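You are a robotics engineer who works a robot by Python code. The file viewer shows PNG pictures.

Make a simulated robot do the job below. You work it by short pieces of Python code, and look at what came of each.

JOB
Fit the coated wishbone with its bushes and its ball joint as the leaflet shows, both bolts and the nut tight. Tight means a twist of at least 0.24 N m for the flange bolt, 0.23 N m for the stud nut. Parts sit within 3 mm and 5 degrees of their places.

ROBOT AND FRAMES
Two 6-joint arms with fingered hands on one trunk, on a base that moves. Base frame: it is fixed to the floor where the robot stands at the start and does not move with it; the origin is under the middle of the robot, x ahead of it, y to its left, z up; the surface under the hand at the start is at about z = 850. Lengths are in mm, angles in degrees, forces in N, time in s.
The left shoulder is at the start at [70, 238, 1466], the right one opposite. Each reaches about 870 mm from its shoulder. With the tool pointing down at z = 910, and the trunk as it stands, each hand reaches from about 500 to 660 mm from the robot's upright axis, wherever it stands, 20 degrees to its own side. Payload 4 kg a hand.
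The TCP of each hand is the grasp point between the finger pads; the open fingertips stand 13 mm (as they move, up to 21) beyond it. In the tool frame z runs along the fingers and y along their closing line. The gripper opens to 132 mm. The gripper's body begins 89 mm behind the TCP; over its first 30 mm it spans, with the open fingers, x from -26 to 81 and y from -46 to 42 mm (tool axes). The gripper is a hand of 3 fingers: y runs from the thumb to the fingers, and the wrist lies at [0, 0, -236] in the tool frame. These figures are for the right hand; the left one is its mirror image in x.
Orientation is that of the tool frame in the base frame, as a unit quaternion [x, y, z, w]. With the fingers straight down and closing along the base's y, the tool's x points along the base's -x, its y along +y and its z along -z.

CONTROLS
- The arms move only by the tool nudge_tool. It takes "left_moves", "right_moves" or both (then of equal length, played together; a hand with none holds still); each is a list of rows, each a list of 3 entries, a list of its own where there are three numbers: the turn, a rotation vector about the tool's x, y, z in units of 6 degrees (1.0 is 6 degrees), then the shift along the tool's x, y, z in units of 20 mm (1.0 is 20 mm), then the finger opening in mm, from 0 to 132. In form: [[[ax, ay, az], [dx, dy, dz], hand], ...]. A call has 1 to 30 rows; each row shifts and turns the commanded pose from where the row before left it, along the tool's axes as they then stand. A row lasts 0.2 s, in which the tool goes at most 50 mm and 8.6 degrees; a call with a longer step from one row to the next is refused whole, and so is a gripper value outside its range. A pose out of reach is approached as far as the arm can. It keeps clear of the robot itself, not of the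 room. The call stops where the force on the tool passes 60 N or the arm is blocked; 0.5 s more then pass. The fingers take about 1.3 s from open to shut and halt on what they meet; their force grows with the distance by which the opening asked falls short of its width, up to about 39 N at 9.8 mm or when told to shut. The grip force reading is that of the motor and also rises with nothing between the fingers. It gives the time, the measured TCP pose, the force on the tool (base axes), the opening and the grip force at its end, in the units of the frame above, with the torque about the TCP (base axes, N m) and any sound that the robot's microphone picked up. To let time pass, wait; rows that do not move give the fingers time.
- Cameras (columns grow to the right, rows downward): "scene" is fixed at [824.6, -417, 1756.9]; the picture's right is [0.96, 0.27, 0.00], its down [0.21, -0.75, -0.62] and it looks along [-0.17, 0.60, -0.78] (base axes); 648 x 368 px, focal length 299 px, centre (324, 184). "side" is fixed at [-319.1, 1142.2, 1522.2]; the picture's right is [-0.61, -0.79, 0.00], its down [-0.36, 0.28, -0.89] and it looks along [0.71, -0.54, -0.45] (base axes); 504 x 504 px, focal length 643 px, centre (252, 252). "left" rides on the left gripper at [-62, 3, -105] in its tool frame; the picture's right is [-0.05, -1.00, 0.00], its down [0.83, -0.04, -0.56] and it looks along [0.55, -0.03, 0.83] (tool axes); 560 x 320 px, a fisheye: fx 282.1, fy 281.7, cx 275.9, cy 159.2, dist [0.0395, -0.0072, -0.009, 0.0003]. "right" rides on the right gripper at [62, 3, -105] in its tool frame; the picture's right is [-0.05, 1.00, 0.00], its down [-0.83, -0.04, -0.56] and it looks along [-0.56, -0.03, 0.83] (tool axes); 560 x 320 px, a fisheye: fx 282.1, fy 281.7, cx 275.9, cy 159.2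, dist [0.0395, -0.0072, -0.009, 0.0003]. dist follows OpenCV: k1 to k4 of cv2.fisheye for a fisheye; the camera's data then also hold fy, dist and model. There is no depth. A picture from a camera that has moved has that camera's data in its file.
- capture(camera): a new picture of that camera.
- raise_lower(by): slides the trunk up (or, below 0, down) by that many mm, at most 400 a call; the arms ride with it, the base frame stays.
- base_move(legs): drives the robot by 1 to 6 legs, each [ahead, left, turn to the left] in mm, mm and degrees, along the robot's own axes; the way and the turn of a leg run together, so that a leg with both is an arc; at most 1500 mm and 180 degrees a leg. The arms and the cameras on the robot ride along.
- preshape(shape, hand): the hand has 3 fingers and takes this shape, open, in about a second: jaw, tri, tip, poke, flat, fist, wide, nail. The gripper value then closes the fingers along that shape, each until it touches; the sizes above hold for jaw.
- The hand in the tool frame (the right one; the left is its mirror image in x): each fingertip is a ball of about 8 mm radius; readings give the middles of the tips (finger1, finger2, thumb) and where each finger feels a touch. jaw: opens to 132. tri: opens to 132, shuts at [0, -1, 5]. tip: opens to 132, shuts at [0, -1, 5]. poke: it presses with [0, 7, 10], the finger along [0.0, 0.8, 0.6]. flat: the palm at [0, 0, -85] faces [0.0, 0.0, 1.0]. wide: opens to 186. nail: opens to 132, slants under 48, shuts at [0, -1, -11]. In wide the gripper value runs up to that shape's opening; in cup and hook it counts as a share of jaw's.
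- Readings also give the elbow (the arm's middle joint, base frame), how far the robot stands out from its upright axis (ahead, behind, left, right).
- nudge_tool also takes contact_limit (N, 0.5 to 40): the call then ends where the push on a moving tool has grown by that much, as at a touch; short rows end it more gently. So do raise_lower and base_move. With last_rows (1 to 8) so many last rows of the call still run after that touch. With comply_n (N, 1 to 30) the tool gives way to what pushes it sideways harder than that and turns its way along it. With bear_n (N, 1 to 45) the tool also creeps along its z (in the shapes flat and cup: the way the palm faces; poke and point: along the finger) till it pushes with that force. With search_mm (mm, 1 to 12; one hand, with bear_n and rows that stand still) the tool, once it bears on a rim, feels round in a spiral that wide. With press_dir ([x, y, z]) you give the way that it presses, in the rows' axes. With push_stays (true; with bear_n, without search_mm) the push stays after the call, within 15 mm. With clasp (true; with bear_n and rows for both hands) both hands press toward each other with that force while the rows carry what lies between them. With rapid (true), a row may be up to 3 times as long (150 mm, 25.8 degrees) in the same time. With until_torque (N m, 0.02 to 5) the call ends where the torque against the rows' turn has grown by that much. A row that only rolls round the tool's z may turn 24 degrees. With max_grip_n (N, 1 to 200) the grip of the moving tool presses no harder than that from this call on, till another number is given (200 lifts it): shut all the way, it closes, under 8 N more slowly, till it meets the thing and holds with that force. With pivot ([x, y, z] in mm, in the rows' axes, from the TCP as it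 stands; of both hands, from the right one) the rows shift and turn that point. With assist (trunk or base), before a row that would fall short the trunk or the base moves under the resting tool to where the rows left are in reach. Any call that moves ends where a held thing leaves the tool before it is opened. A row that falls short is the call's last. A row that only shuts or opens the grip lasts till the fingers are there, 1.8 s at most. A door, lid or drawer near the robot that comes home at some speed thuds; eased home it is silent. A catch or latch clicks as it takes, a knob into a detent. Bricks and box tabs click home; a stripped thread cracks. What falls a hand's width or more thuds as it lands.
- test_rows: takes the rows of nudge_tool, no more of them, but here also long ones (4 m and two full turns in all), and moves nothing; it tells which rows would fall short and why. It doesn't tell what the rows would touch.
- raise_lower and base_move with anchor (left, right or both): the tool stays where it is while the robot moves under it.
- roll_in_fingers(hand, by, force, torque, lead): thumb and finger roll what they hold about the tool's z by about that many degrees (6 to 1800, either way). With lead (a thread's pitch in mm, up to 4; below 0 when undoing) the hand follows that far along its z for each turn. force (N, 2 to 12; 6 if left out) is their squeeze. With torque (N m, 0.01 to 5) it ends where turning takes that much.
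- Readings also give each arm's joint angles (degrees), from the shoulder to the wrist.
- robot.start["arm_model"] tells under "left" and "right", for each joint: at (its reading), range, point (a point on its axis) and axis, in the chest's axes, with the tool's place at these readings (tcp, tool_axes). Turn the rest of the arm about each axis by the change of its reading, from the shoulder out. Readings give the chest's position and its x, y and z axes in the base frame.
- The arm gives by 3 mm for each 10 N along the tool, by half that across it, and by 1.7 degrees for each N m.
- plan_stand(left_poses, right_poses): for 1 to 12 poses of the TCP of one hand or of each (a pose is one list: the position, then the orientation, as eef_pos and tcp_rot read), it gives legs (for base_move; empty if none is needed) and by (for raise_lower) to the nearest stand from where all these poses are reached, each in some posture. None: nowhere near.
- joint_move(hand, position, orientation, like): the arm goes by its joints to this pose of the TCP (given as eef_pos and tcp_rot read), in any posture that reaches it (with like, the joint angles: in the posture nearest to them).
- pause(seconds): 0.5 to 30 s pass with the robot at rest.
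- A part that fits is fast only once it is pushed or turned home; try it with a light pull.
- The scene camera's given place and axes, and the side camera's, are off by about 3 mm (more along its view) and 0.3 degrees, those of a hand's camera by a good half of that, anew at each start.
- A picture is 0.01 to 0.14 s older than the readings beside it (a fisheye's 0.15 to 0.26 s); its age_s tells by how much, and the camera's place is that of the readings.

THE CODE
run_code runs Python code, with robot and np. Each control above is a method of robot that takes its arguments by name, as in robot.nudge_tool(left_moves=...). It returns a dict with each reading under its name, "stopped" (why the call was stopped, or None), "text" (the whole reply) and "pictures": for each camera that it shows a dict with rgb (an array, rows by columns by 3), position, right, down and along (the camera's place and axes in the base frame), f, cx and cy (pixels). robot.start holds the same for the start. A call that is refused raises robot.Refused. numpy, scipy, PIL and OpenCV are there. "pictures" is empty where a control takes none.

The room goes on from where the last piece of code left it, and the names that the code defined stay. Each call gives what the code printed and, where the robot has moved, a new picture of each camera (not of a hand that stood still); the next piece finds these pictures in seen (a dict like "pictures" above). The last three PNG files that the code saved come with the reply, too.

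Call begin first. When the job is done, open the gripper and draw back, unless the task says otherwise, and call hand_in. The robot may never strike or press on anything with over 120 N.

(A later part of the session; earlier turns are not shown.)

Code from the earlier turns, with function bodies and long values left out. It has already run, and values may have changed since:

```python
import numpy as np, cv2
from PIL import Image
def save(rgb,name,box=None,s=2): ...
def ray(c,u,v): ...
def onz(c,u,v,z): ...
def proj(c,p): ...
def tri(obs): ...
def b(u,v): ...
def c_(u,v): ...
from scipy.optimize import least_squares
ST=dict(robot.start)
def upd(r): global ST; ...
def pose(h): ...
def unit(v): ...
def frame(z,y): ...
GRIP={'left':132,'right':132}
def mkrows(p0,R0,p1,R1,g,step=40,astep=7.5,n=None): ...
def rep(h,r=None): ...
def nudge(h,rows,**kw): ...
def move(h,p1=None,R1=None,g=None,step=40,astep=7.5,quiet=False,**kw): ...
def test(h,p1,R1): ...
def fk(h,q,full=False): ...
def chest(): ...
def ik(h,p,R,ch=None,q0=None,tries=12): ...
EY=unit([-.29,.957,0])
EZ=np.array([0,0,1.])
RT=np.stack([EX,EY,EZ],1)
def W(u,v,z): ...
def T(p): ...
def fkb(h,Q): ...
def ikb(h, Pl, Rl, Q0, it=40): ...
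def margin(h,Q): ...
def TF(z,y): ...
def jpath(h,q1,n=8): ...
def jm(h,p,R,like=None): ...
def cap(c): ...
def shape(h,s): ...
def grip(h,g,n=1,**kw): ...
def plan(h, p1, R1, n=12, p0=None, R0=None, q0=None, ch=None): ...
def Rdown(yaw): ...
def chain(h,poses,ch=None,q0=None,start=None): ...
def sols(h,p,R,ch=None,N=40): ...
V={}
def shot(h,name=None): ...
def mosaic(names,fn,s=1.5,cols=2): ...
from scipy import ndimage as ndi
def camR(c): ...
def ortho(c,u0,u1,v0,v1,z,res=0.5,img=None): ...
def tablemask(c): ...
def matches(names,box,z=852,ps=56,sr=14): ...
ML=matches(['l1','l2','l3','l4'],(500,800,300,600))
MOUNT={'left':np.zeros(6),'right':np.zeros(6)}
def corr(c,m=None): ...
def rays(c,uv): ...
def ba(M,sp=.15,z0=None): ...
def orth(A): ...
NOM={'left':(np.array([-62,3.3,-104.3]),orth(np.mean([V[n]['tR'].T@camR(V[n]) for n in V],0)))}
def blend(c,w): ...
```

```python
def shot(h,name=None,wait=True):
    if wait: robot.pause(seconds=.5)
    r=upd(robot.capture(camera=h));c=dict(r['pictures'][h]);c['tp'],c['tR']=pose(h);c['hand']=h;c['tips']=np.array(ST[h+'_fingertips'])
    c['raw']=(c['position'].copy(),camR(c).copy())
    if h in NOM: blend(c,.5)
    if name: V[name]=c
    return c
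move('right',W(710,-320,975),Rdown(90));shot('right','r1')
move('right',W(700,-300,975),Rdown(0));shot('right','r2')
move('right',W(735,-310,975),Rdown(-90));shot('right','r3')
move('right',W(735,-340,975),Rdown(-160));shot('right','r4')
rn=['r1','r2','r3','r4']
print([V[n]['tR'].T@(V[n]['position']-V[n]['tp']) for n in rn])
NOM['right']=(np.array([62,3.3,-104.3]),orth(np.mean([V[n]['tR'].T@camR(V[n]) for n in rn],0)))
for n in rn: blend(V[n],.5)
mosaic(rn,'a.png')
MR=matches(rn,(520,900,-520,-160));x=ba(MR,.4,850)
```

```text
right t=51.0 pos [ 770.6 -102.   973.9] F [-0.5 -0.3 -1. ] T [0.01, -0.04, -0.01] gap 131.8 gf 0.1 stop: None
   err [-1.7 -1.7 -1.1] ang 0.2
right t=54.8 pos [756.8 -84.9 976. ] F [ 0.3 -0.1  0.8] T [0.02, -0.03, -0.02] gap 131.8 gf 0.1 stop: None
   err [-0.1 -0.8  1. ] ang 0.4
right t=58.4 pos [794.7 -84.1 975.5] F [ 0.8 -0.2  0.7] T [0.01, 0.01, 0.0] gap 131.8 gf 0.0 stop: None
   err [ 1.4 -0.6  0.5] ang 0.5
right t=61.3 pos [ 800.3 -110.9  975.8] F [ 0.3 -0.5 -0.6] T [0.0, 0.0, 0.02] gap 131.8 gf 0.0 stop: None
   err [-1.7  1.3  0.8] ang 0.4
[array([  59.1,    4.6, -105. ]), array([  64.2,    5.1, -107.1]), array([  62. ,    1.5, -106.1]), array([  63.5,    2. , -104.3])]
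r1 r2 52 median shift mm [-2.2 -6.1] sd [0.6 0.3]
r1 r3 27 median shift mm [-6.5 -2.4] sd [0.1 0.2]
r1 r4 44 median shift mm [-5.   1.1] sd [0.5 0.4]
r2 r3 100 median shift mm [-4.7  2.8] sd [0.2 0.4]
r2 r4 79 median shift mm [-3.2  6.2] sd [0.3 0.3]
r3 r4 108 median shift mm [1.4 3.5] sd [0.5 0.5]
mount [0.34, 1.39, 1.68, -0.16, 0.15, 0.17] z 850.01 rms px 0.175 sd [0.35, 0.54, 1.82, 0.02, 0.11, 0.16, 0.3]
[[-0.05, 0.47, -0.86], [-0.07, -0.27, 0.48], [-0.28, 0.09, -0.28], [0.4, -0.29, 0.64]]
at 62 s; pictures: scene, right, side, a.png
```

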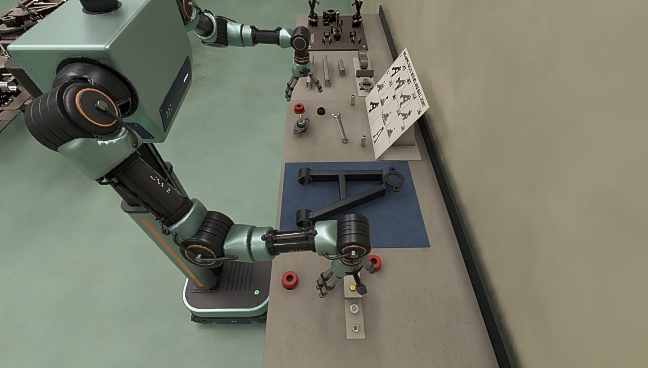

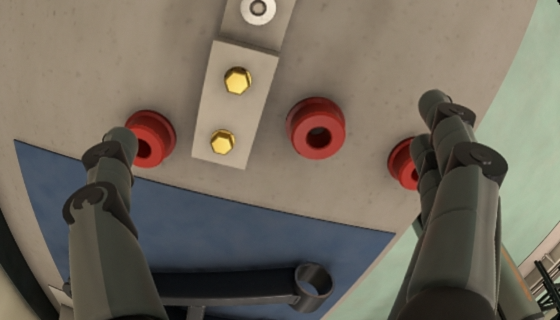

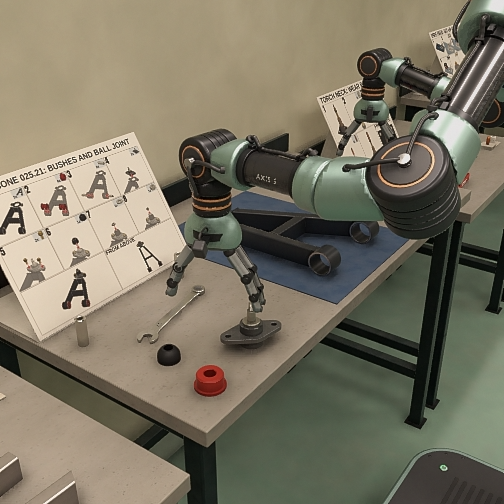

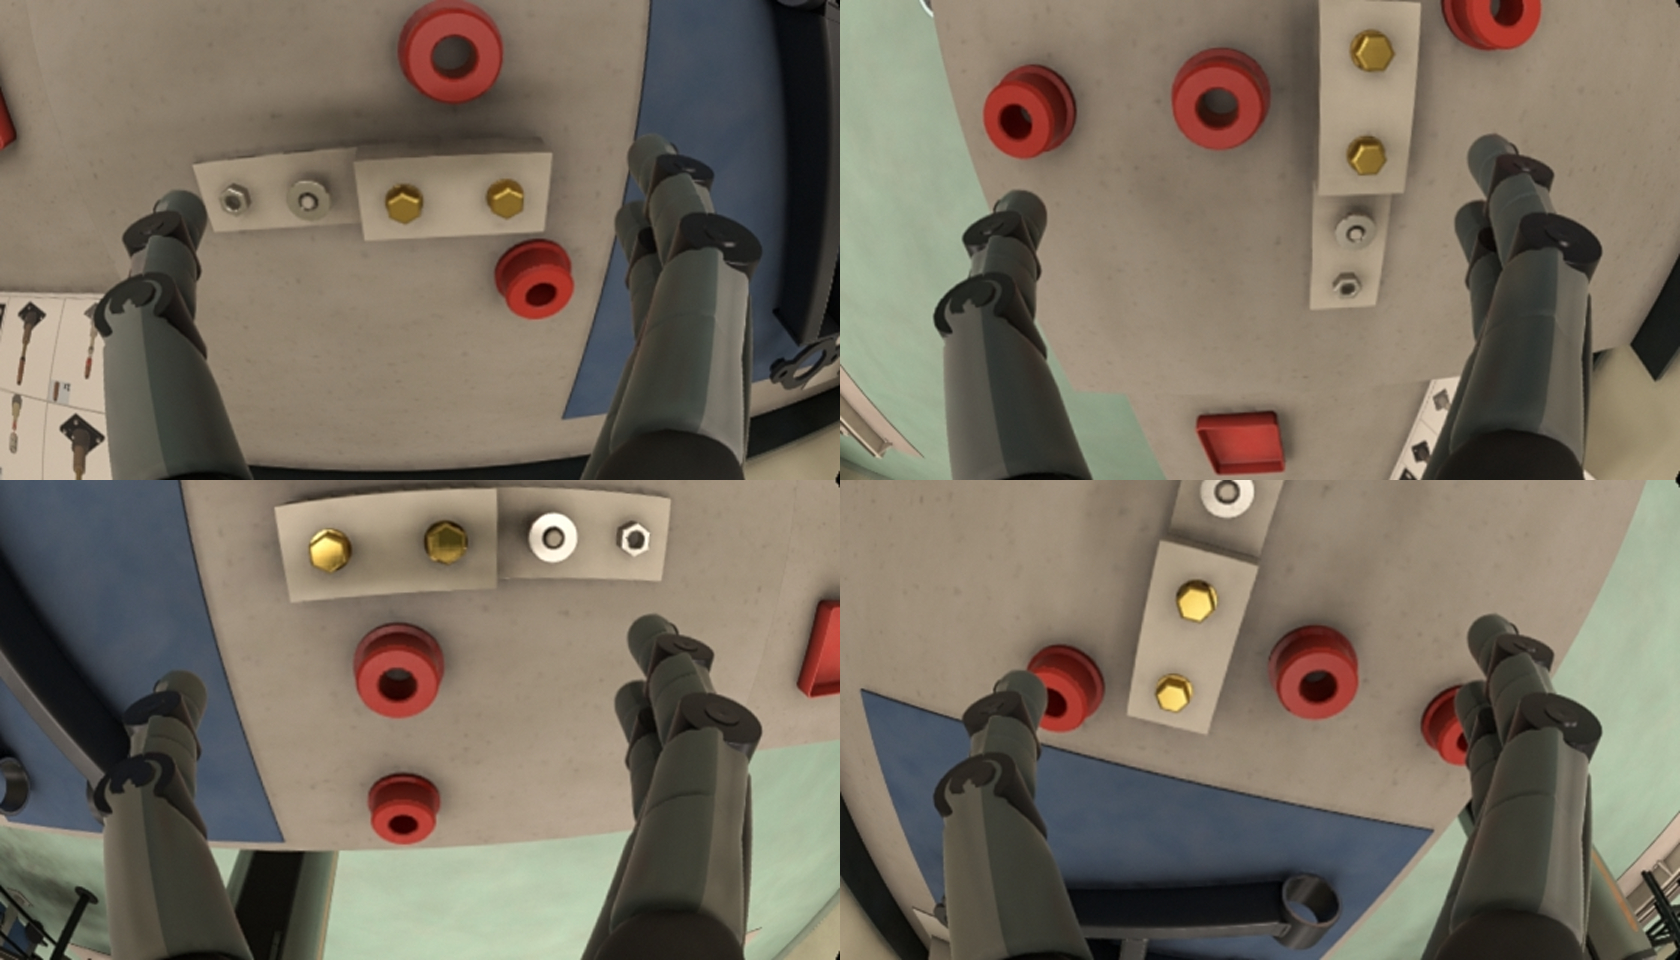

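```python
MOUNT['right']=x[:6].copy()
def C(n): return corr(V[n] if isinstance(n,str) else n)
def basis(a):
    a=unit(a);e1=unit(np.cross(a,[0,0,1.]) if abs(a[2])<.9 else np.cross(a,EY));return a,e1,np.cross(a,e1)
def circ(p,a,r,s=0,n=72):
    a,e1,e2=basis(a);t=np.linspace(0,2*np.pi,n,endpoint=False);return np.array(p)+a*s+r*(np.outer(np.cos(t),e1)+np.outer(np.sin(t),e2))
def sdist(poly,pts):
    # signed distance to a convex polygon, + outside
    from scipy.spatial import ConvexHull
    eq=ConvexHull(poly).equations;return (pts@eq[:,:2].T+eq[:,2]).max(1)
def redpts(c,uv,rad,lev=None):
    im=c['rgb'].astype(np.float32);red=im[...,0]-.5*(im[...,1]+im[...,2])
    rel=red/(im[...,0]+10)
    m=(rel>.33);lab,n=ndi.label(ndi.binary_fill_holes(m));k=lab[int(round(uv[1])),int(round(uv[0]))]
    if k==0: return np.zeros((0,2))
    mm=(lab==k);cs=cv2.findContours(mm.astype(np.uint8),cv2.RETR_EXTERNAL,cv2.CHAIN_APPROX_NONE)[0][0][:,0].astype(float)
    g=cv2.GaussianBlur(mm.astype(np.float32),(0,0),2);gy,gx=np.gradient(g);out=[]
    ts=np.arange(-3.5,3.6,.25)
    for p in cs:
        if p[0]<4 or p[1]<4 or p[0]>im.shape[1]-5 or p[1]>im.shape[0]-5: continue
        nn=-unit([gx[int(p[1]),int(p[0])]+1e-9,gy[int(p[1]),int(p[0])]]);L=p+np.outer(ts,nn)
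        pr=ndi.map_coordinates(red,[L[:,1],L[:,0]],order=1);half=(pr[:4].mean()+pr[-4:].mean())/2
        i=np.where((pr[:-1]>half)&(pr[1:]<=half))[0]
        if len(i)==1: i=i[0];out.append(p+nn*(ts[i]+.25*(pr[i]-half)/(pr[i]-pr[i+1])))
    return np.array(out)
def bushres(c,pts,p,a,d):
    Rf,tf,Rb,H=d[:4];ch=1.0
    d1=sdist(proj(c,np.vstack([circ(p,a,Rf,0),circ(p,a,Rf,tf)])),pts)
    d2=sdist(proj(c,np.vstack([circ(p,a,Rb,tf),circ(p,a,Rb,H-ch),circ(p,a,Rb-ch,H)])),pts)
    return np.minimum(d1,d2)
def overlay(c,curves,fn,box=None,s=5,pts=None,ret=False):
    uvs=[proj(c,k) for k in curves]
    if box is None:
        al=np.vstack(uvs);x0,y0=np.maximum(al.min(0)-15,0).astype(int);x1,y1=(al.max(0)+15).astype(int)
    else: x0,y0,x1,y1=box
    im=cv2.resize(np.ascontiguousarray(c['rgb'][y0:y1,x0:x1]),None,fx=s,fy=s,interpolation=cv2.INTER_CUBIC)
    for uv in uvs:
        for q in uv: cv2.circle(im,tuple(np.round((q-[x0,y0]+.5)*s-.5).astype(int).tolist()),1,(0,255,0),-1)
    if pts is not None:
        for q in pts: cv2.circle(im,tuple(np.round((q-[x0,y0]+.5)*s-.5).astype(int).tolist()),1,(0,255,255),-1)
    if fn: Image.fromarray(im).save(fn)
    return im
def hcat(ims,fn):
    H=max(i.shape[0] for i in ims);Image.fromarray(np.hstack([np.pad(i,((0,H-i.shape[0]),(0,4),(0,0))) for i in ims])).save(fn)
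B0={'R1':(572,-296),'R2':(684,-301),'R3':(830,-245),'L':(571,542)}
obs={'R1':['r2','r3'],'R2':['r1','r2','r3','r4'],'R3':['r1'],'L':['l1','l2','l3']}
data=[(k,C(n),redpts(V[n],proj(C(n),W(*B0[k],865))[0],0)) for k in obs for n in obs[k]]
ks=list(B0)
def f(x):
    return np.concatenate([bushres(c,pts,W(*x[4+2*ks.index(k):6+2*ks.index(k)],850),EZ,x) for k,c,pts in data]+[[(x[1]-5)*.5]])
s=least_squares(f,np.r_[23,5,20,27,np.array([B0[k] for k in ks]).ravel()],loss='soft_l1',f_scale=.5)
print(np.round(s.x,2).tolist(),np.sqrt(np.mean(s.fun**2)))
BD=s.x[:4];BP={k:W(*s.x[4+2*i:6+2*i],850) for i,k in enumerate(ks)}
def bushc(p,a): return [circ(p,a,BD[0]),circ(p,a,BD[0],BD[1]),circ(p,a,BD[2]-1,BD[3]),circ(p,a,9,BD[3])]
hcat([overlay(c,bushc(BP[k],EZ),None,pts=None) for k,c,pts in [data[1],data[3],data[6],data[7]]],'a.png')
```

```text
[26.56, 5.71, 22.89, 25.11, 570.53, -293.76, 683.4, -298.47, 834.4, -242.97, 569.37, 546.52] 0.6147595983941576
at 62 s; pictures: a.png
```

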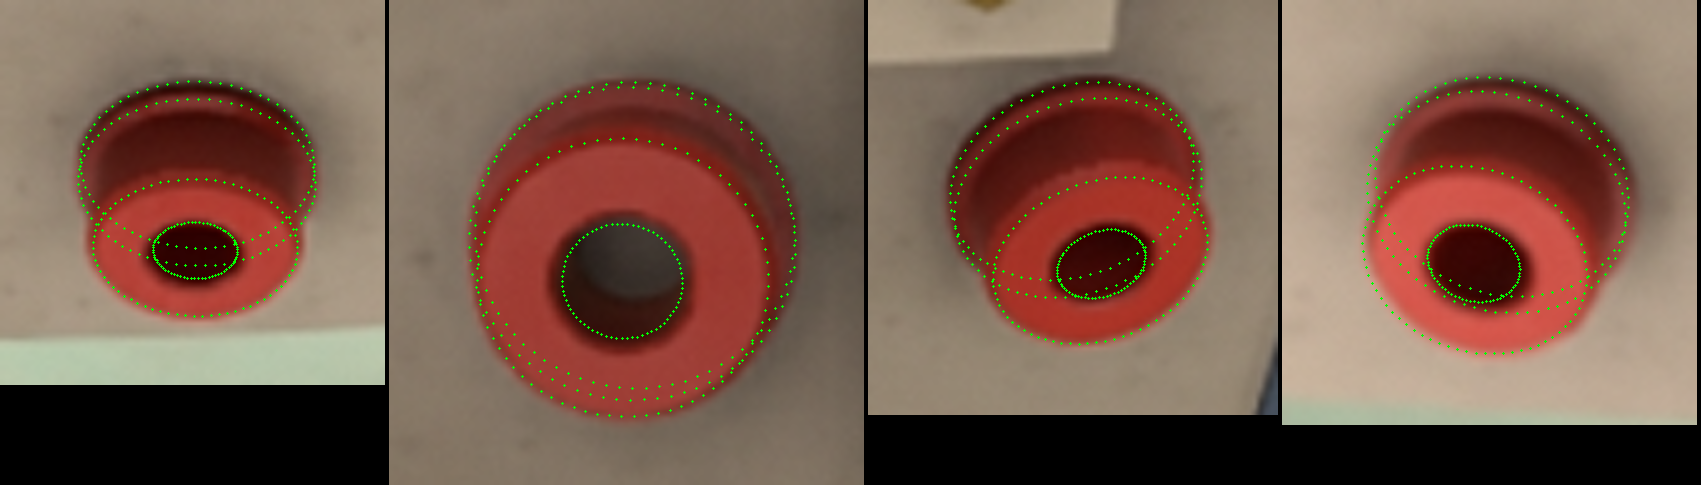

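```python
def Rt(az,el,h='right',flip=False):
    # tool z points toward azimuth az (deg from +u), el degrees below the level; closing line level; camera on top unless flip
    a,e=np.radians([az,el]);z=np.array([np.cos(a)*np.cos(e),np.sin(a)*np.cos(e),-np.sin(e)]);left=np.array([-np.sin(a),np.cos(a),0])
    y=left if h=='left' else -left
    return TF(z,-y if flip else y)
chain('right',[(W(680,-300,1000),Rt(90,90)),(W(610,-170,970),Rt(90,55)),(W(608,-170,930),Rt(90,25)),(W(608,-50,960),Rt(90,25)),(W(608,20,930),Rt(90,25))])
ss=sols('left',W(606,200,930),Rt(-90,25,'left'));print(ss)
chain('left',[(W(600,400,1020),Rt(-90,90,'left')),(W(606,200,970),Rt(-90,55,'left')),(W(606,200,930),Rt(-90,25,'left'))])
```

```text
[ 680. -300. 1000.] err 0.0 margin 2.4 [  15.4   10.8    0.    97.3   11.2 -112.6    1.3]
   [ 610. -170.  970.] err 0.0 margin 2.7 [  0.1  13.1   0.  102.3  48.7 -98.5   9.2]
   [ 608. -170.  930.] err 0.0 margin 18.4 [  3.3  18.5   0.   71.2  83.3 -89.4 -15.7]
   [608. -50. 960.] err 0.0 margin 25.9 [  0.3   3.4   0.   84.5  68.4 -88.3  -4.9]
   [608.  20. 930.] err 0.0 margin 16.5 [  1.7  -6.5   0.   77.   59.  -84.1  -9.6]
[array([  3.7,  22.8,   0. ,  68.1,  87.5, -90.5, -18.4]), array([  3.7,  22.8,   0. ,  68.1, -92.5,  90.5, 161.6])]
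   [ 600.  400. 1020.] err 0.0 margin 12.0 [  -1.3   43.7    0.   109.9   45.2 -103.    14.2]
   [606. 200. 970.] err 0.0 margin 12.3 [ -1.3  20.9   0.  101.7  56.3 -95.4   9.1]
   [606. 200. 930.] err 0.0 margin 21.3 [  3.7  22.8   0.   68.1  87.5 -90.5 -18.4]
at 62 s; pictures: none, as the robot has not moved
```

```python
move('right',W(700,-310,990),Rdown(-80),quiet=True)
move('right',W(680,-300,990),Rt(90,85),quiet=True)
move('right',W(640,-150,980),Rt(90,65));shot('right','e1')
move('right',W(608,-150,935),Rt(90,25));shot('right','e2')
move('right',W(608,-50,965),Rt(90,25));shot('right','e3')
move('right',W(608,30,940),Rt(90,25));shot('right','e4')
mosaic(['e1','e2','e3','e4'],'a.png')
```

```text
right t=68.3 pos [656.8  41.6 980.7] F [-0.6  0.1  0.4] T [-0.01, 0.0, 0.0] gap 131.8 gf 0.1 stop: None
   err [ 0.8 -0.5  0.7] ang 0.6
right t=70.5 pos [624.5  33.7 934.5] F [-1.2 -0.2  0.6] T [0.02, -0.01, -0.03] gap 131.8 gf 0.0 stop: None
   err [-0.9  0.9 -0.5] ang 0.4
right t=72.0 pos [595.5 127.9 963.3] F [-0.7 -0.6  0.4] T [0.02, 0.03, 0.02] gap 131.8 gf 0.1 stop: None
   err [-0.9 -0.6 -1.7] ang 0.5
right t=73.5 pos [573.8 206.6 941.8] F [-1.2 -0.2 -0.2] T [-0.02, -0.02, 0.03] gap 131.8 gf 0.0 stop: None
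   err [0.6 1.6 1.8] ang 0.4
at 74 s; pictures: scene, right, side, a.png
```

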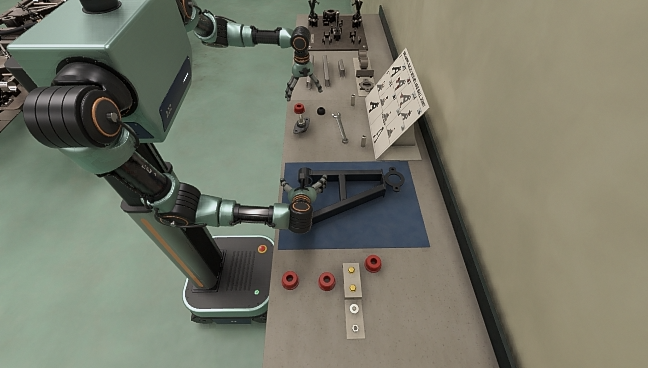

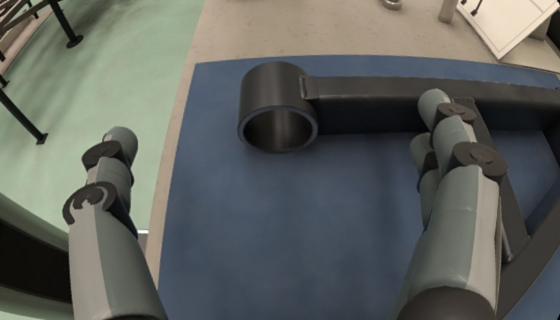

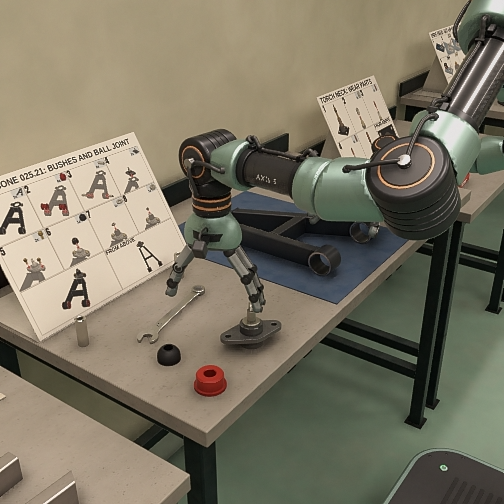

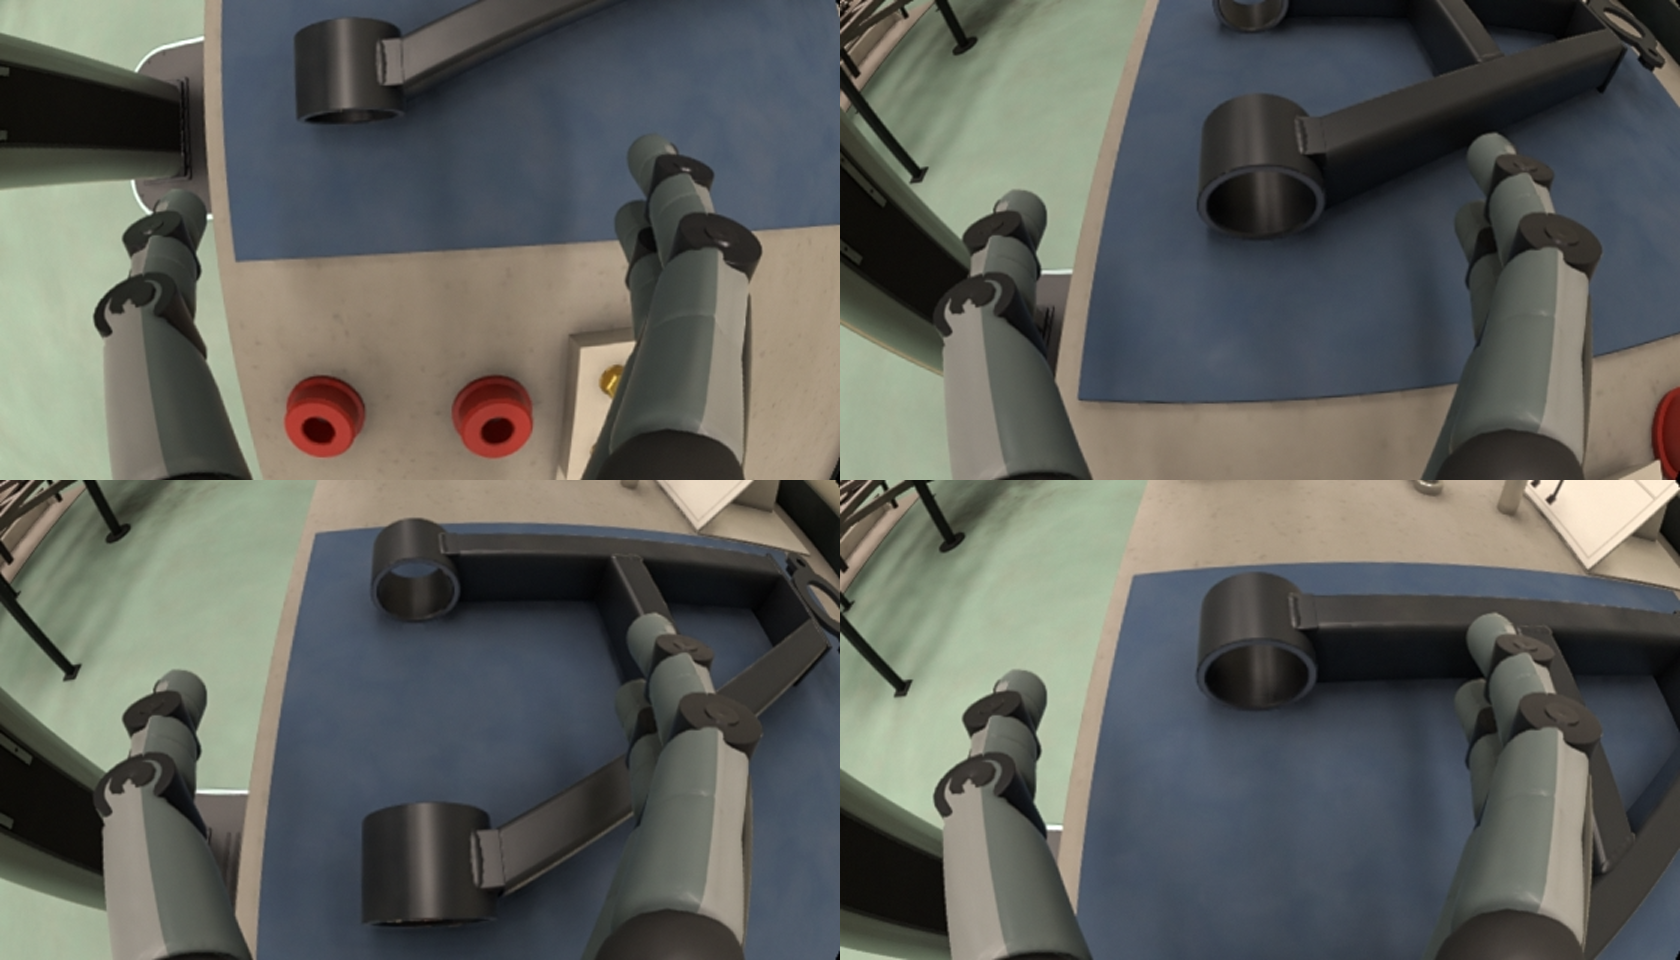

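```python
def edgesnap(c,uv,w):
    # uv: ordered curve points; returns idx, snapped points, normals
    im=c['rgb'].astype(np.float32);t=np.gradient(uv,axis=0);t/=np.linalg.norm(t,axis=1,keepdims=True)+1e-9;nn=np.stack([t[:,1],-t[:,0]],1)
    ts=np.arange(-w-1,w+1.01,.25);pr=0
    for o in(-1,0,1):
        L=uv[:,None]+ts[None,:,None]*nn[:,None]+o*t[:,None]
        pr=pr+np.stack([ndi.map_coordinates(im[...,k],[L[...,1],L[...,0]],order=1,mode='nearest') for k in range(3)],-1)/3
    g=np.linalg.norm(ndi.gaussian_filter1d(pr,2,axis=1,order=1),axis=2)*4;g=g[:,4:-4];ts=ts[4:-4]
    i=(g*np.exp(-.5*(ts/(w*1.2))**2)).argmax(1);ok=(i>0)&(i<len(ts)-1)&(g[np.arange(len(i)),i]>2)
    ok&=(uv[:,0]>3)&(uv[:,1]>3)&(uv[:,0]<im.shape[1]-4)&(uv[:,1]<im.shape[0]-4)
    return np.where(ok)[0],(uv+ts[i][:,None]*nn)[ok],nn[ok]
def edgefit(model,x0,prior=None,ws=(4,3,2,1.5,1.5),verbose=True):
    x=np.array(x0,float)
    for w in ws:
        sn=[edgesnap(c,proj(c,k),w) for c,k in model(x)]
        def f(x):
            r=np.concatenate([((proj(c,k[i])-p)*n).sum(1) if len(i) else [] for (c,k),(i,p,n) in zip(model(x),sn)])/.5
            r=r/np.sqrt(1+np.abs(r))
            return r if prior is None else np.r_[r,prior(x)]
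        s=least_squares(f,x);x=s.x
    if verbose: print('fit',np.round(x,2).tolist(),'rms %.2f'%np.sqrt(np.mean(s.fun**2)),'n',len(s.fun))
    return x
def showfit(model,x,fn,s=4,maxw=1700):
    cs={}
    for c,k in model(x): cs.setdefault(id(c['rgb']),(c,[]))[1].append(k)
    ims=[overlay(c,ks,None,s=s) for c,ks in cs.values()];hcat(ims,fn)
def arc(p,e1,e2,r,a0,a1,n=None):
    t=np.radians(np.linspace(a0,a1,n or max(4,int(abs(a1-a0)/6))));return p+r*(np.outer(np.cos(t),e1)+np.outer(np.sin(t),e2))
def silh(c,p0,p1,r,side,n=12):
    a=unit(p1-p0);d=c['position']-p0;d=d-a*(d@a);D_=np.linalg.norm(d);d/=D_;e=np.cross(a,d)
    if e@side<0: e=-e
    off=r*(d*r/D_+e*np.sqrt(1-(r/D_)**2));return np.linspace(p0,p1,n)+off
def eyeframe(x):
    ya=np.radians(x[2]);a=RT@np.array([-np.sin(ya),np.cos(ya),0]);e=np.cross(a,EZ);return W(x[0],0,x[1]),a,e
def eyecurves(c,x,s_near,s_far,face=True):
    o,a,e=eyeframe(x);pn=o+a*s_near;pf=o+a*s_far;out=[]
    if face: out+=[(c,arc(pn,e,EZ,x[3],50,300)),(c,arc(pn,e,EZ,x[4],0,354))]
    else: out+=[(c,arc(pn,e,EZ,x[3],50,160))]
    out+=[(c,arc(pf,e,EZ,x[3],45,150)),(c,silh(c,pn*.9+pf*.1,pn*.1+pf*.9,x[3],-e))]
    return out
cs={n:C(n) for n in('e1','e2','e3','e4')}
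def em(x):
    L=x[5];R=(x[6]-L/2,x[6]+L/2);Lf=(x[7]-L/2,x[7]+L/2)
    return eyecurves(cs['e1'],x,*R,face=False)+eyecurves(cs['e2'],x,*R)+eyecurves(cs['e3'],x,*Lf)+eyecurves(cs['e4'],x,*Lf)
for n,uv in(('e2',((1262-840)/1.5,202/1.5)),('e3',(415/1.5,(590-480)/1.5)),('e4',((1257-840)/1.5,(675-480)/1.5))): print(T(onz(cs[n],*uv,878)))
XE=edgefit(em,[607,878,1.2,26.5,23,42,-78,113],ws=(6,4,3,2,1.5,1.5))
showfit(em,XE,'a.png')
```

```text
[ 610.4 -104.8  878. ]
[609.   87.7 878. ]
[609.6  84.5 878. ]
fit [608.77, 874.16, 0.2, 29.03, 25.05, 45.79, -81.11, 112.28] rms 0.65 n 323
at 74 s; pictures: a.png
```

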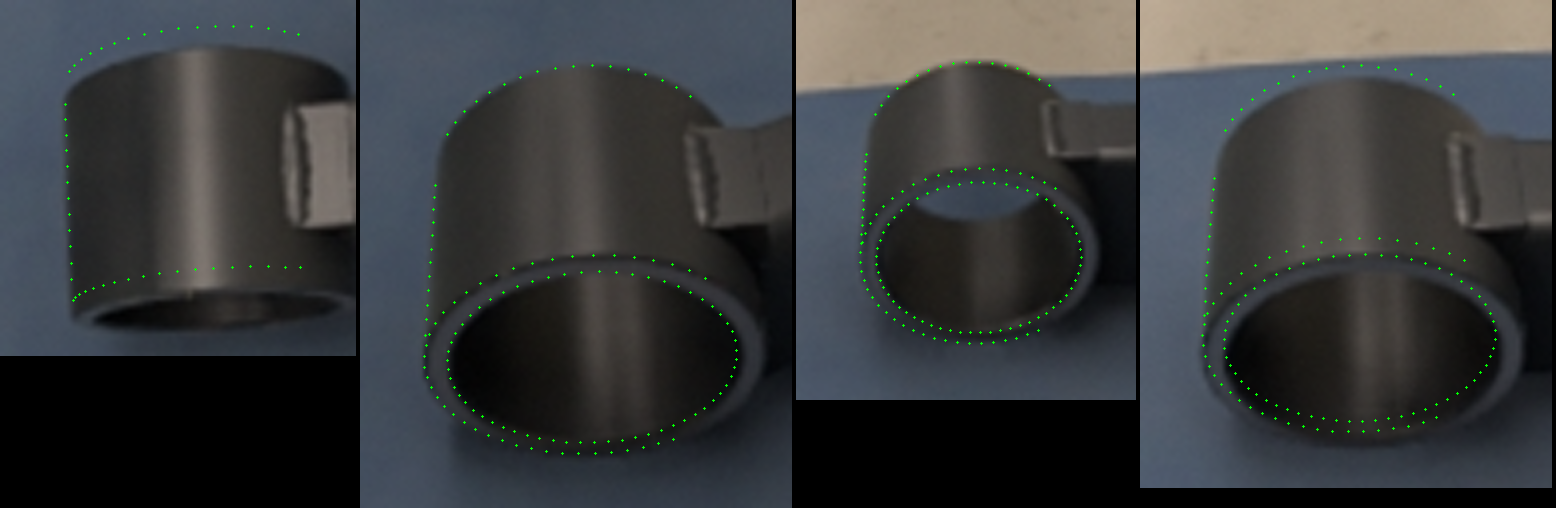

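```python
print(T(tri([(cs['e3'],415/1.5,(590-480)/1.5),(cs['e4'],(1257-840)/1.5,(675-480)/1.5)])[0]))
XE=edgefit(em,[609,884,0,27,23.3,43,-88,102],ws=(4,3,2,1.5,1.5))
showfit(em,XE,'a.png')
```

```text
[609.4  77.8 886.8]
fit [609.34, 881.06, 0.23, 28.11, 24.39, 44.6, -87.45, 102.52] rms 0.65 n 421
at 74 s; pictures: a.png
```

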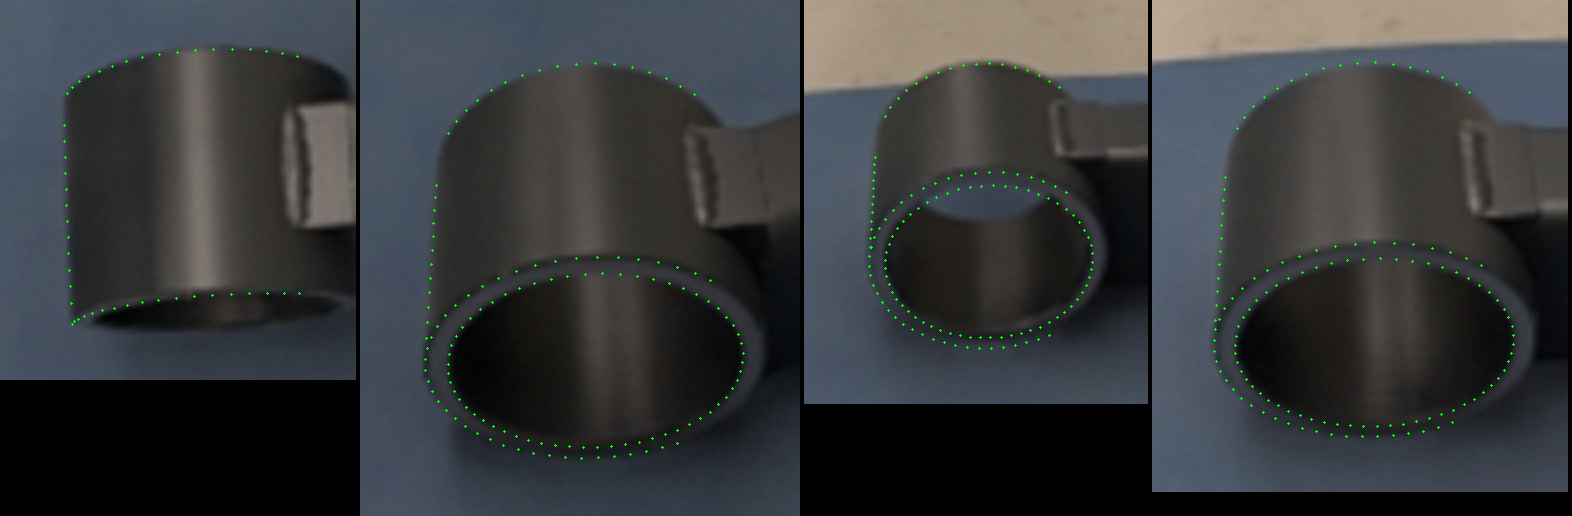

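```python
move('right',W(590,-200,1000),Rt(90,15),quiet=True)
def fitbush(c,p0,a0,free_axis=False,pts=None,prior=None):
    if pts is None: pts=redpts(c,proj(c,p0+a0*12)[0],0)
    a,e1,e2=basis(a0)
    def un(x): return p0+x[:3],unit(a+np.radians(x[3])*e1+np.radians(x[4])*e2)
    sg=np.array([5,5,5,5,5.]) if prior is None else np.array(prior,float)
    def f(x):
        r=bushres(c,pts,*un(x),BD)/.5;r=r/np.sqrt(1+np.abs(r));return np.r_[r,x/sg]
    s=least_squares(f,np.zeros(5));print('bush fit d',np.round(s.x,2).tolist(),'rms %.2f'%np.sqrt(np.mean(s.fun**2)),len(pts));return un(s.x)
def intool(c,p): return c['tR'].T@(p-c['tp'])
pL=BP['L'];R=Rdown(-90)
move('left',pL+[0,0,90],R,g=76)
move('left',pL+[0,0,45],R)
c=C(shot('left','g1'));p,a=fitbush(c,pL,EZ,prior=[5,5,5,.1,.1]);print(intool(c,p),T(p),ST['left_fingertips'])
overlay(c,bushc(p,a)+[c['tp']+c['tips']@c['tR'].T],'a.png',box=(100,0,460,240),s=3)
```

```text
left t=78.5 pos [385.7 688.1 939.4] F [-0.5 -0.6  0.6] T [0.0, 0.01, -0.01] gap 75.3 gf 0.1 stop: None
   err [-0.7 -0.1 -0.6] ang 0.3
left t=79.6 pos [386.5 688.4 895. ] F [ 0.  -0.9  0.2] T [-0.03, 0.02, 0.02] gap 75.3 gf 0.0 stop: None
   err [0.1 0.2 0. ] ang 0.1
bush fit d [-0.61, -1.55, 0.22, 0.03, -0.02] rms 0.58 289
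[-1.2  1.6 44.8] [568.3 545.2 850.2] [[-12.2, 45.9, 4.9], [11.8, 45.4, 5.5], [-0.4, -47.7, 4.6]]
at 80 s; pictures: scene, right, left, side, a.png
```

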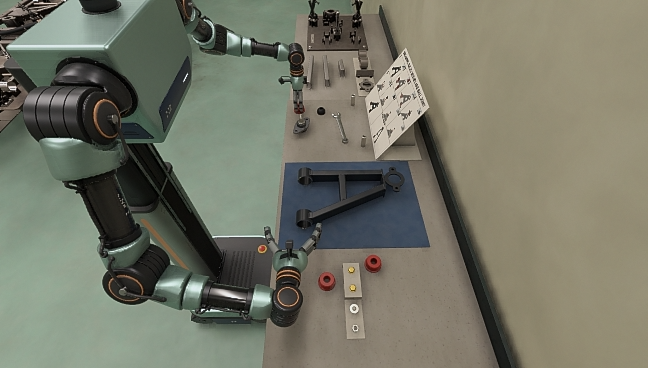

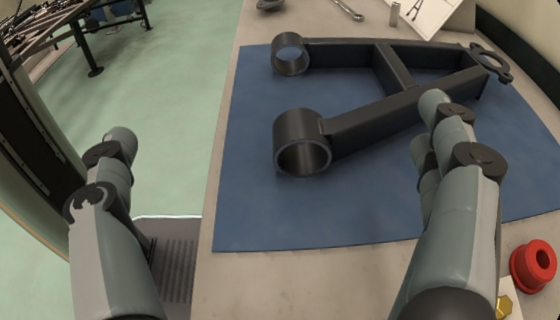

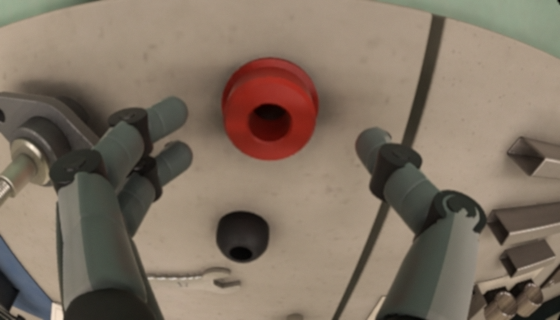

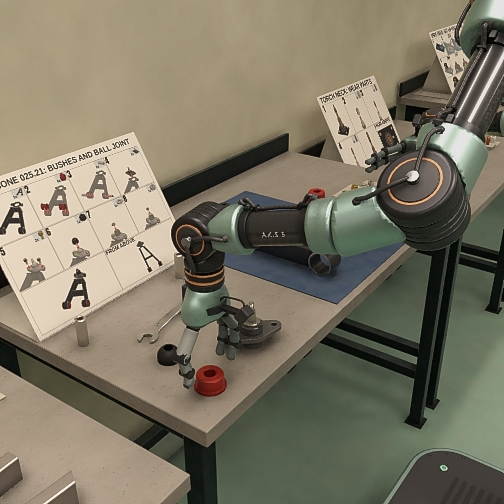

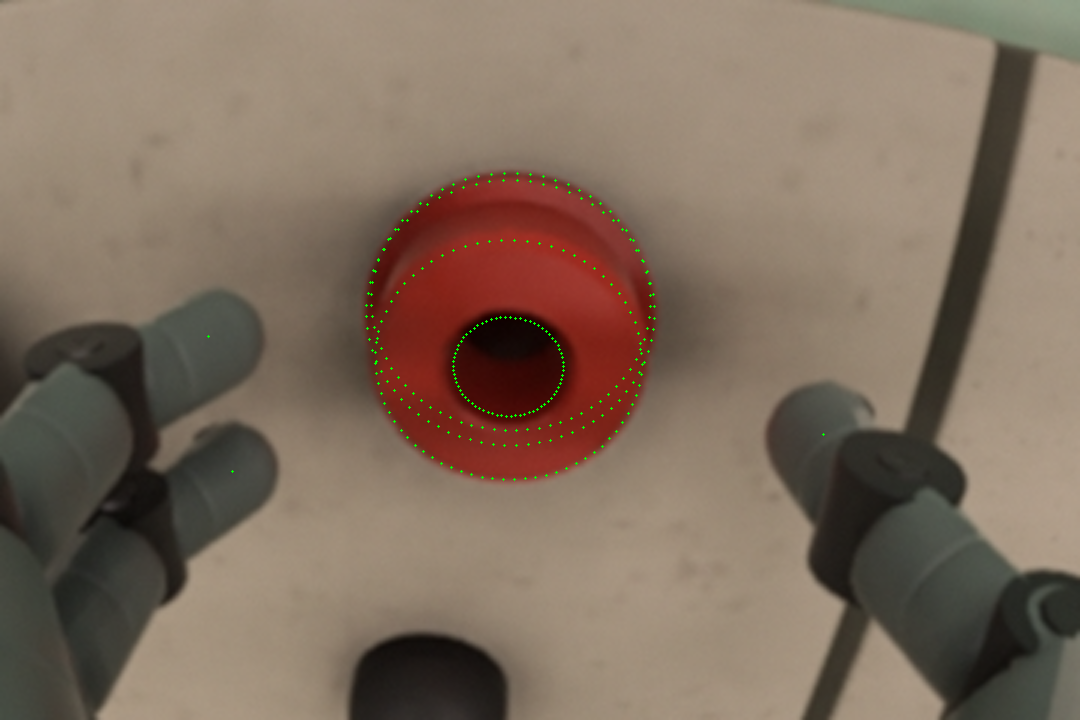

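```python
def rel(h,d,g=None,step=40,tool=False,extra=0,**kw):
    p,R=pose(h);d=np.array(d,float);dt=d if tool else R.T@(RT@d)
    n=max(1,int(np.ceil(np.linalg.norm(dt)/step)));g=GRIP[h] if g is None else g
    r=nudge(h,[[[0,0,0],list(map(float,dt/n/20)),float(g)]]*n+[[[0,0,0],[0,0,0],float(g)]]*extra,**kw);rep(h);print('    T',T(pose(h)[0]));return r
rel('left',[-1.2,.4,24],tool=True)
r=rel('left',[0,0,-14],step=1,contact_limit=2)
print([l for l in r['text'].split('\n') if l.startswith('left') or 'stop' in l])
```

```text
left t=80.8 pos [386.1 689.6 871.4] F [ 0.   0.1 -0.3] T [0.01, 0.02, 0.01] gap 75.3 gf 0.0 stop: None
    T [569.5 548.  871.4]
left t=83.0 pos [385.6 688.5 863.7] F [0.4 0.1 0.9] T [-0.01, -0.02, 0.02] gap 75.4 gf 0.1 stop: stopped in row 9 (left hand): the force on the tool changed by as much as was asked; the commanded pose now lies on the row's line, as far along as the tool got
    T [568.7 547.1 863.7]
['left_eef_pos: [385.6, 688.5, 863.7]', 'left_tcp_rot: [0.989, 0.147, 0.0, -0.001]', 'left_ft_force: [0.4, 0.1, 0.9]', 'left_ft_torque: [-0.01, -0.02, 0.02]', 'left_finger_gap: 75.4', 'left_grip_force: 0.1', 'left_shape: jaw', 'left_fingertips: [[-12.2, 45.9, 4.9], [11.8, 45.4, 5.5], [-0.4, -47.7, 4.6]]', 'left_touch: [-, [13.5, 49.5, 14.1], -]', 'left_joint angles: [-4.2, 44.7, 0.0, 73.1, 46.8, -73.9, -102.1]', 'left_elbow: [133.6, 522.8, 1207.7]', "left joints allow a turn about the tool's z of: [70.0, -270.0]", "stopped in row 9 (left hand): the force on the tool changed by as much as was asked; the commanded pose now lies on the row's line, as far along as the tool got"]
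at 83 s; pictures: scene, left, side
```

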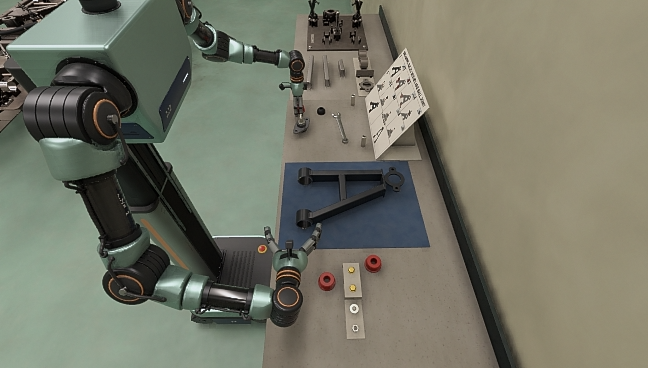

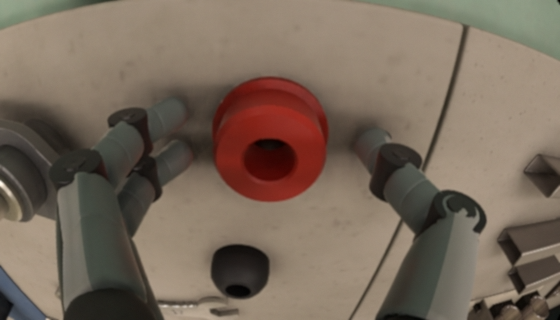

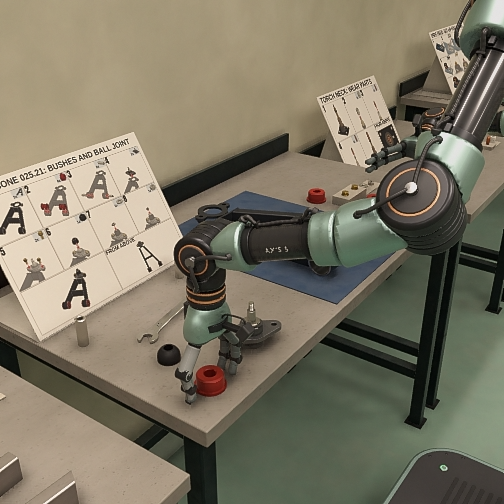

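```python
def upd(r):
    global ST
    for k in('left_touch','right_touch','left_mean force','right_mean force'): ST.pop(k,None)
    for k,v in r.items():
        if k not in('pictures',): ST[k]=v
    return r
def tips(h): print('   tips',ST[h+'_fingertips'],'touch',ST.get(h+'_touch'),'gap',ST[h+'_finger_gap'],'gf',ST[h+'_grip_force'])
def notes():
    print('   notes:',[l for l in ST['text'].split('\n') if not l.startswith(('left_','right_','clock','trunk','robot x','stands','chest','left joints','right joints','at '))])
rel('left',[0,0,9])
grip('left',0,max_grip_n=15);tips('left');rep('left')
rel('left',[0,0,60],step=15);tips('left');notes()
c=C(shot('left','g2'));p,a=fitbush(c,c['tp']+c['tR']@[0,1,23],-c['tR'][:,2]);print(intool(c,p),c['tR'].T@a*57.3)
overlay(c,bushc(p,a)+[c['tp']+c['tips']@c['tR'].T],'a.png',box=(100,0,460,240),s=3)
```

```text
left t=84.1 pos [384.8 689.  872.4] F [-0.9 -0.1 -0.5] T [-0.02, -0.01, 0.02] gap 75.4 gf 0.0 stop: None
    T [568.1 547.8 872.4]
   tips [[-12.1, 27.5, 5.0], [12.3, 26.8, 5.4], [0.0, -26.8, 4.0]] touch [[-9.3, 22.9, 4.6], [9.1, 22.2, 5.4], [-0.7, -20.6, 4.1]] gap 38.0 gf 14.8
left t=86.4 pos [384.8 689.2 872.3] F [0.2 0.6 0. ] T [0.03, 0.01, 0.0] gap 38.0 gf 14.8 stop: None
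left t=87.6 pos [385.6 689.1 932.1] F [ 0.4  0.1 -0.1] T [-0.03, 0.0, -0.02] gap 38.0 gf 15.1 stop: None
    T [568.9 547.7 932.1]
   tips [[-12.1, 27.5, 5.0], [12.3, 26.8, 5.4], [0.0, -26.8, 4.0]] touch [[-8.9, 23.2, 5.5], [9.7, 22.3, 5.3], [0.0, -21.3, 4.1]] gap 38.0 gf 15.1
   notes: []
bush fit d [1.05, -0.35, -0.03, 0.68, 1.75] rms 1.34 334
[ 0.9  1.6 23. ] [ -0.7   1.7 -57.3]
at 88 s; pictures: scene, left, side, a.png
```

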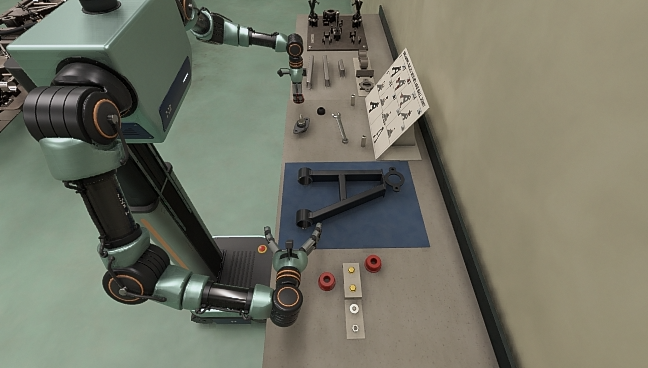

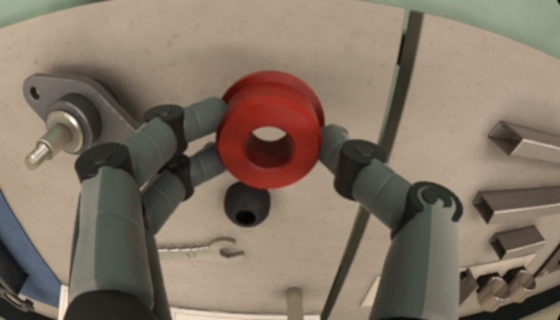

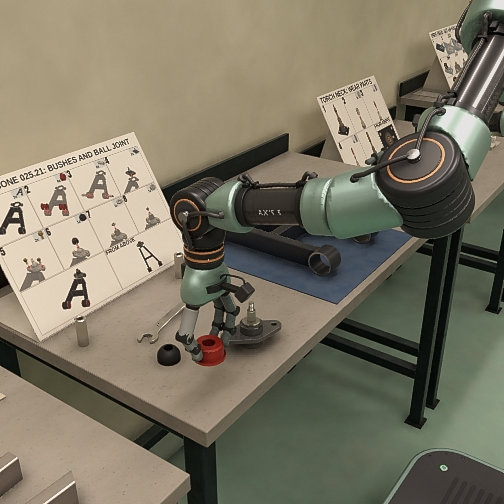

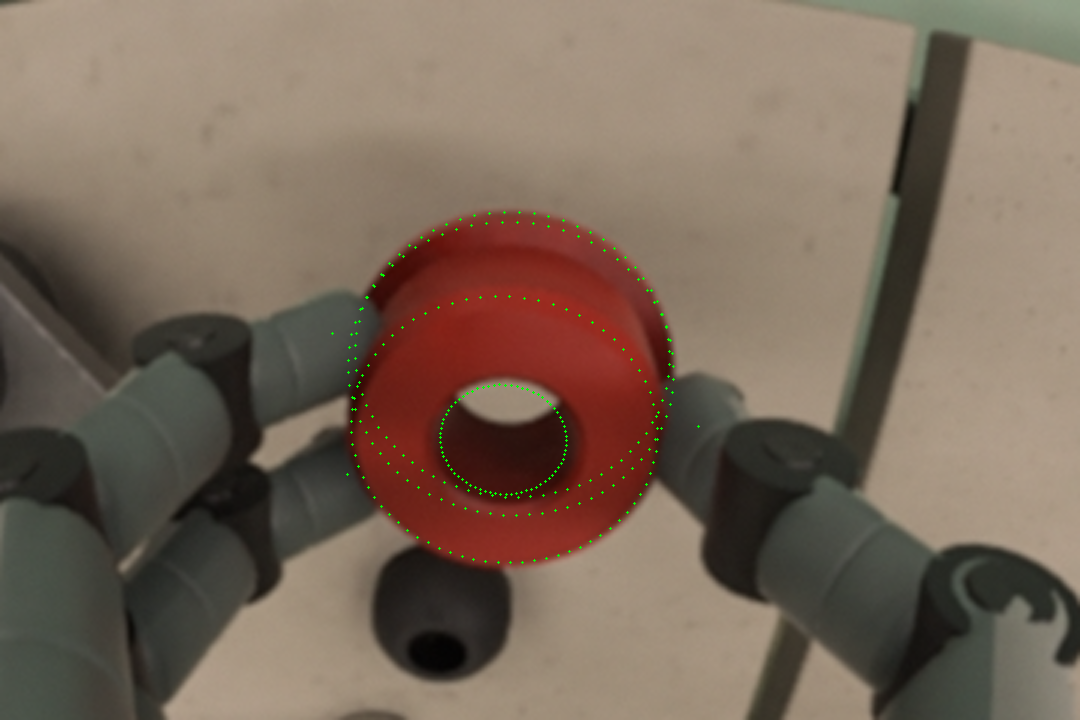

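```python
def handover_poses(A,H,tA=13,th=27):
    sg=1 if A=='left' else -1;B='right' if A=='left' else 'left'
    a=RT@np.array([0,sg*np.cos(np.radians(tA)),np.sin(np.radians(tA))])
    RA=frame(-a,EZ);pA=H+23*a-1.7*RA[:,1]
    RB=Rt(90*sg,th-tA,B);pB=H+2.7*a-4.5*RB[:,2]-.9*RB[:,1]
    return a,pA,RA,pB,RB
H=W(600,0,985);a,pA,RA,pB,RB=handover_poses('left',H)
Rm=frame(RT@[0,-.7,-.7],RT@[0,-.7,.7])
chain('left',[(W(570,540,1020),Rdown(-90)),(W(590,250,1020),Rm),(pA+[0,0,20]+60*EY,RA),(pA,RA)])
chain('right',[(pB-50*a,RB),(pB,RB)])
```

```text
[ 570.  540. 1020.] err 0.0 margin 36.8 [-19.   76.5   0.   96.7  74.5 -72.8 -83. ]
   [ 590.  250. 1020.] err 0.0 margin 27.4 [ -5.   39.4   0.  101.5  83.9 -87.6 -81.9]
   [ 600.    82.8 1008.5] err 0.0 margin 25.5 [ -1.1  11.9   0.   84.9  89.  -89.5 -96. ]
   [600.   22.8 988.5] err 0.0 margin 25.6 [ -0.5   2.6   0.   82.1  79.8 -88.3 -98.2]
   [599.1 -50.5 975.4] err 0.0 margin 23.1 [  0.2   5.6   0.   79.4  81.6 -88.7 -10.3]
   [599.1  -1.7 986.7] err 0.0 margin 21.7 [ -0.5  -1.3   0.   82.6  74.7 -88.1  -7.6]
at 88 s; pictures: none, as the robot has not moved
```

```python
move('left',W(570,540,1020),Rdown(-90),quiet=True)
move('left',W(590,250,1020),Rm,quiet=True)
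move('left',pA+[0,0,20]+60*EY,RA,quiet=True)
move('left',pA,RA);tips('left');notes()
move('right',pB-45*a,RB,g=76);notes()
c=C(shot('right','h1'))
pl,Rl_=pose('left');Hb=pl+Rl_@[0,1.7,23];ab=-Rl_[:,2]
print(intool(c,Hb))
overlay(c,bushc(Hb,ab)+[c['tp']+c['tips']@c['tR'].T,circ(Hb,ab,10)],'a.png',box=(100,0,460,240),s=3)
```

```text
left t=93.9 pos [567.8 195.  990.3] F [ 0.  -0.6 -0.6] T [-0.01, 0.01, 0.0] gap 0.0 gf 15.4 stop: None
   err [ 0.2 -0.8  1.8] ang 0.1
   tips [[-12.2, 3.0, 4.1], [11.9, 3.0, 4.4], [0.4, -1.9, 1.2]] touch None gap 0.0 gf 15.4
   notes: []
right t=95.3 pos [585.8 130.  978.1] F [ 0.5 -0.9  0.2] T [0.01, 0.0, -0.01] gap 72.7 gf 0.1 stop: None
   err [-0.8 -0.1  1.5] ang 0.4
   notes: []
[19.4  1.4 41.1]
at 96 s; pictures: scene, right, left, side, a.png
```

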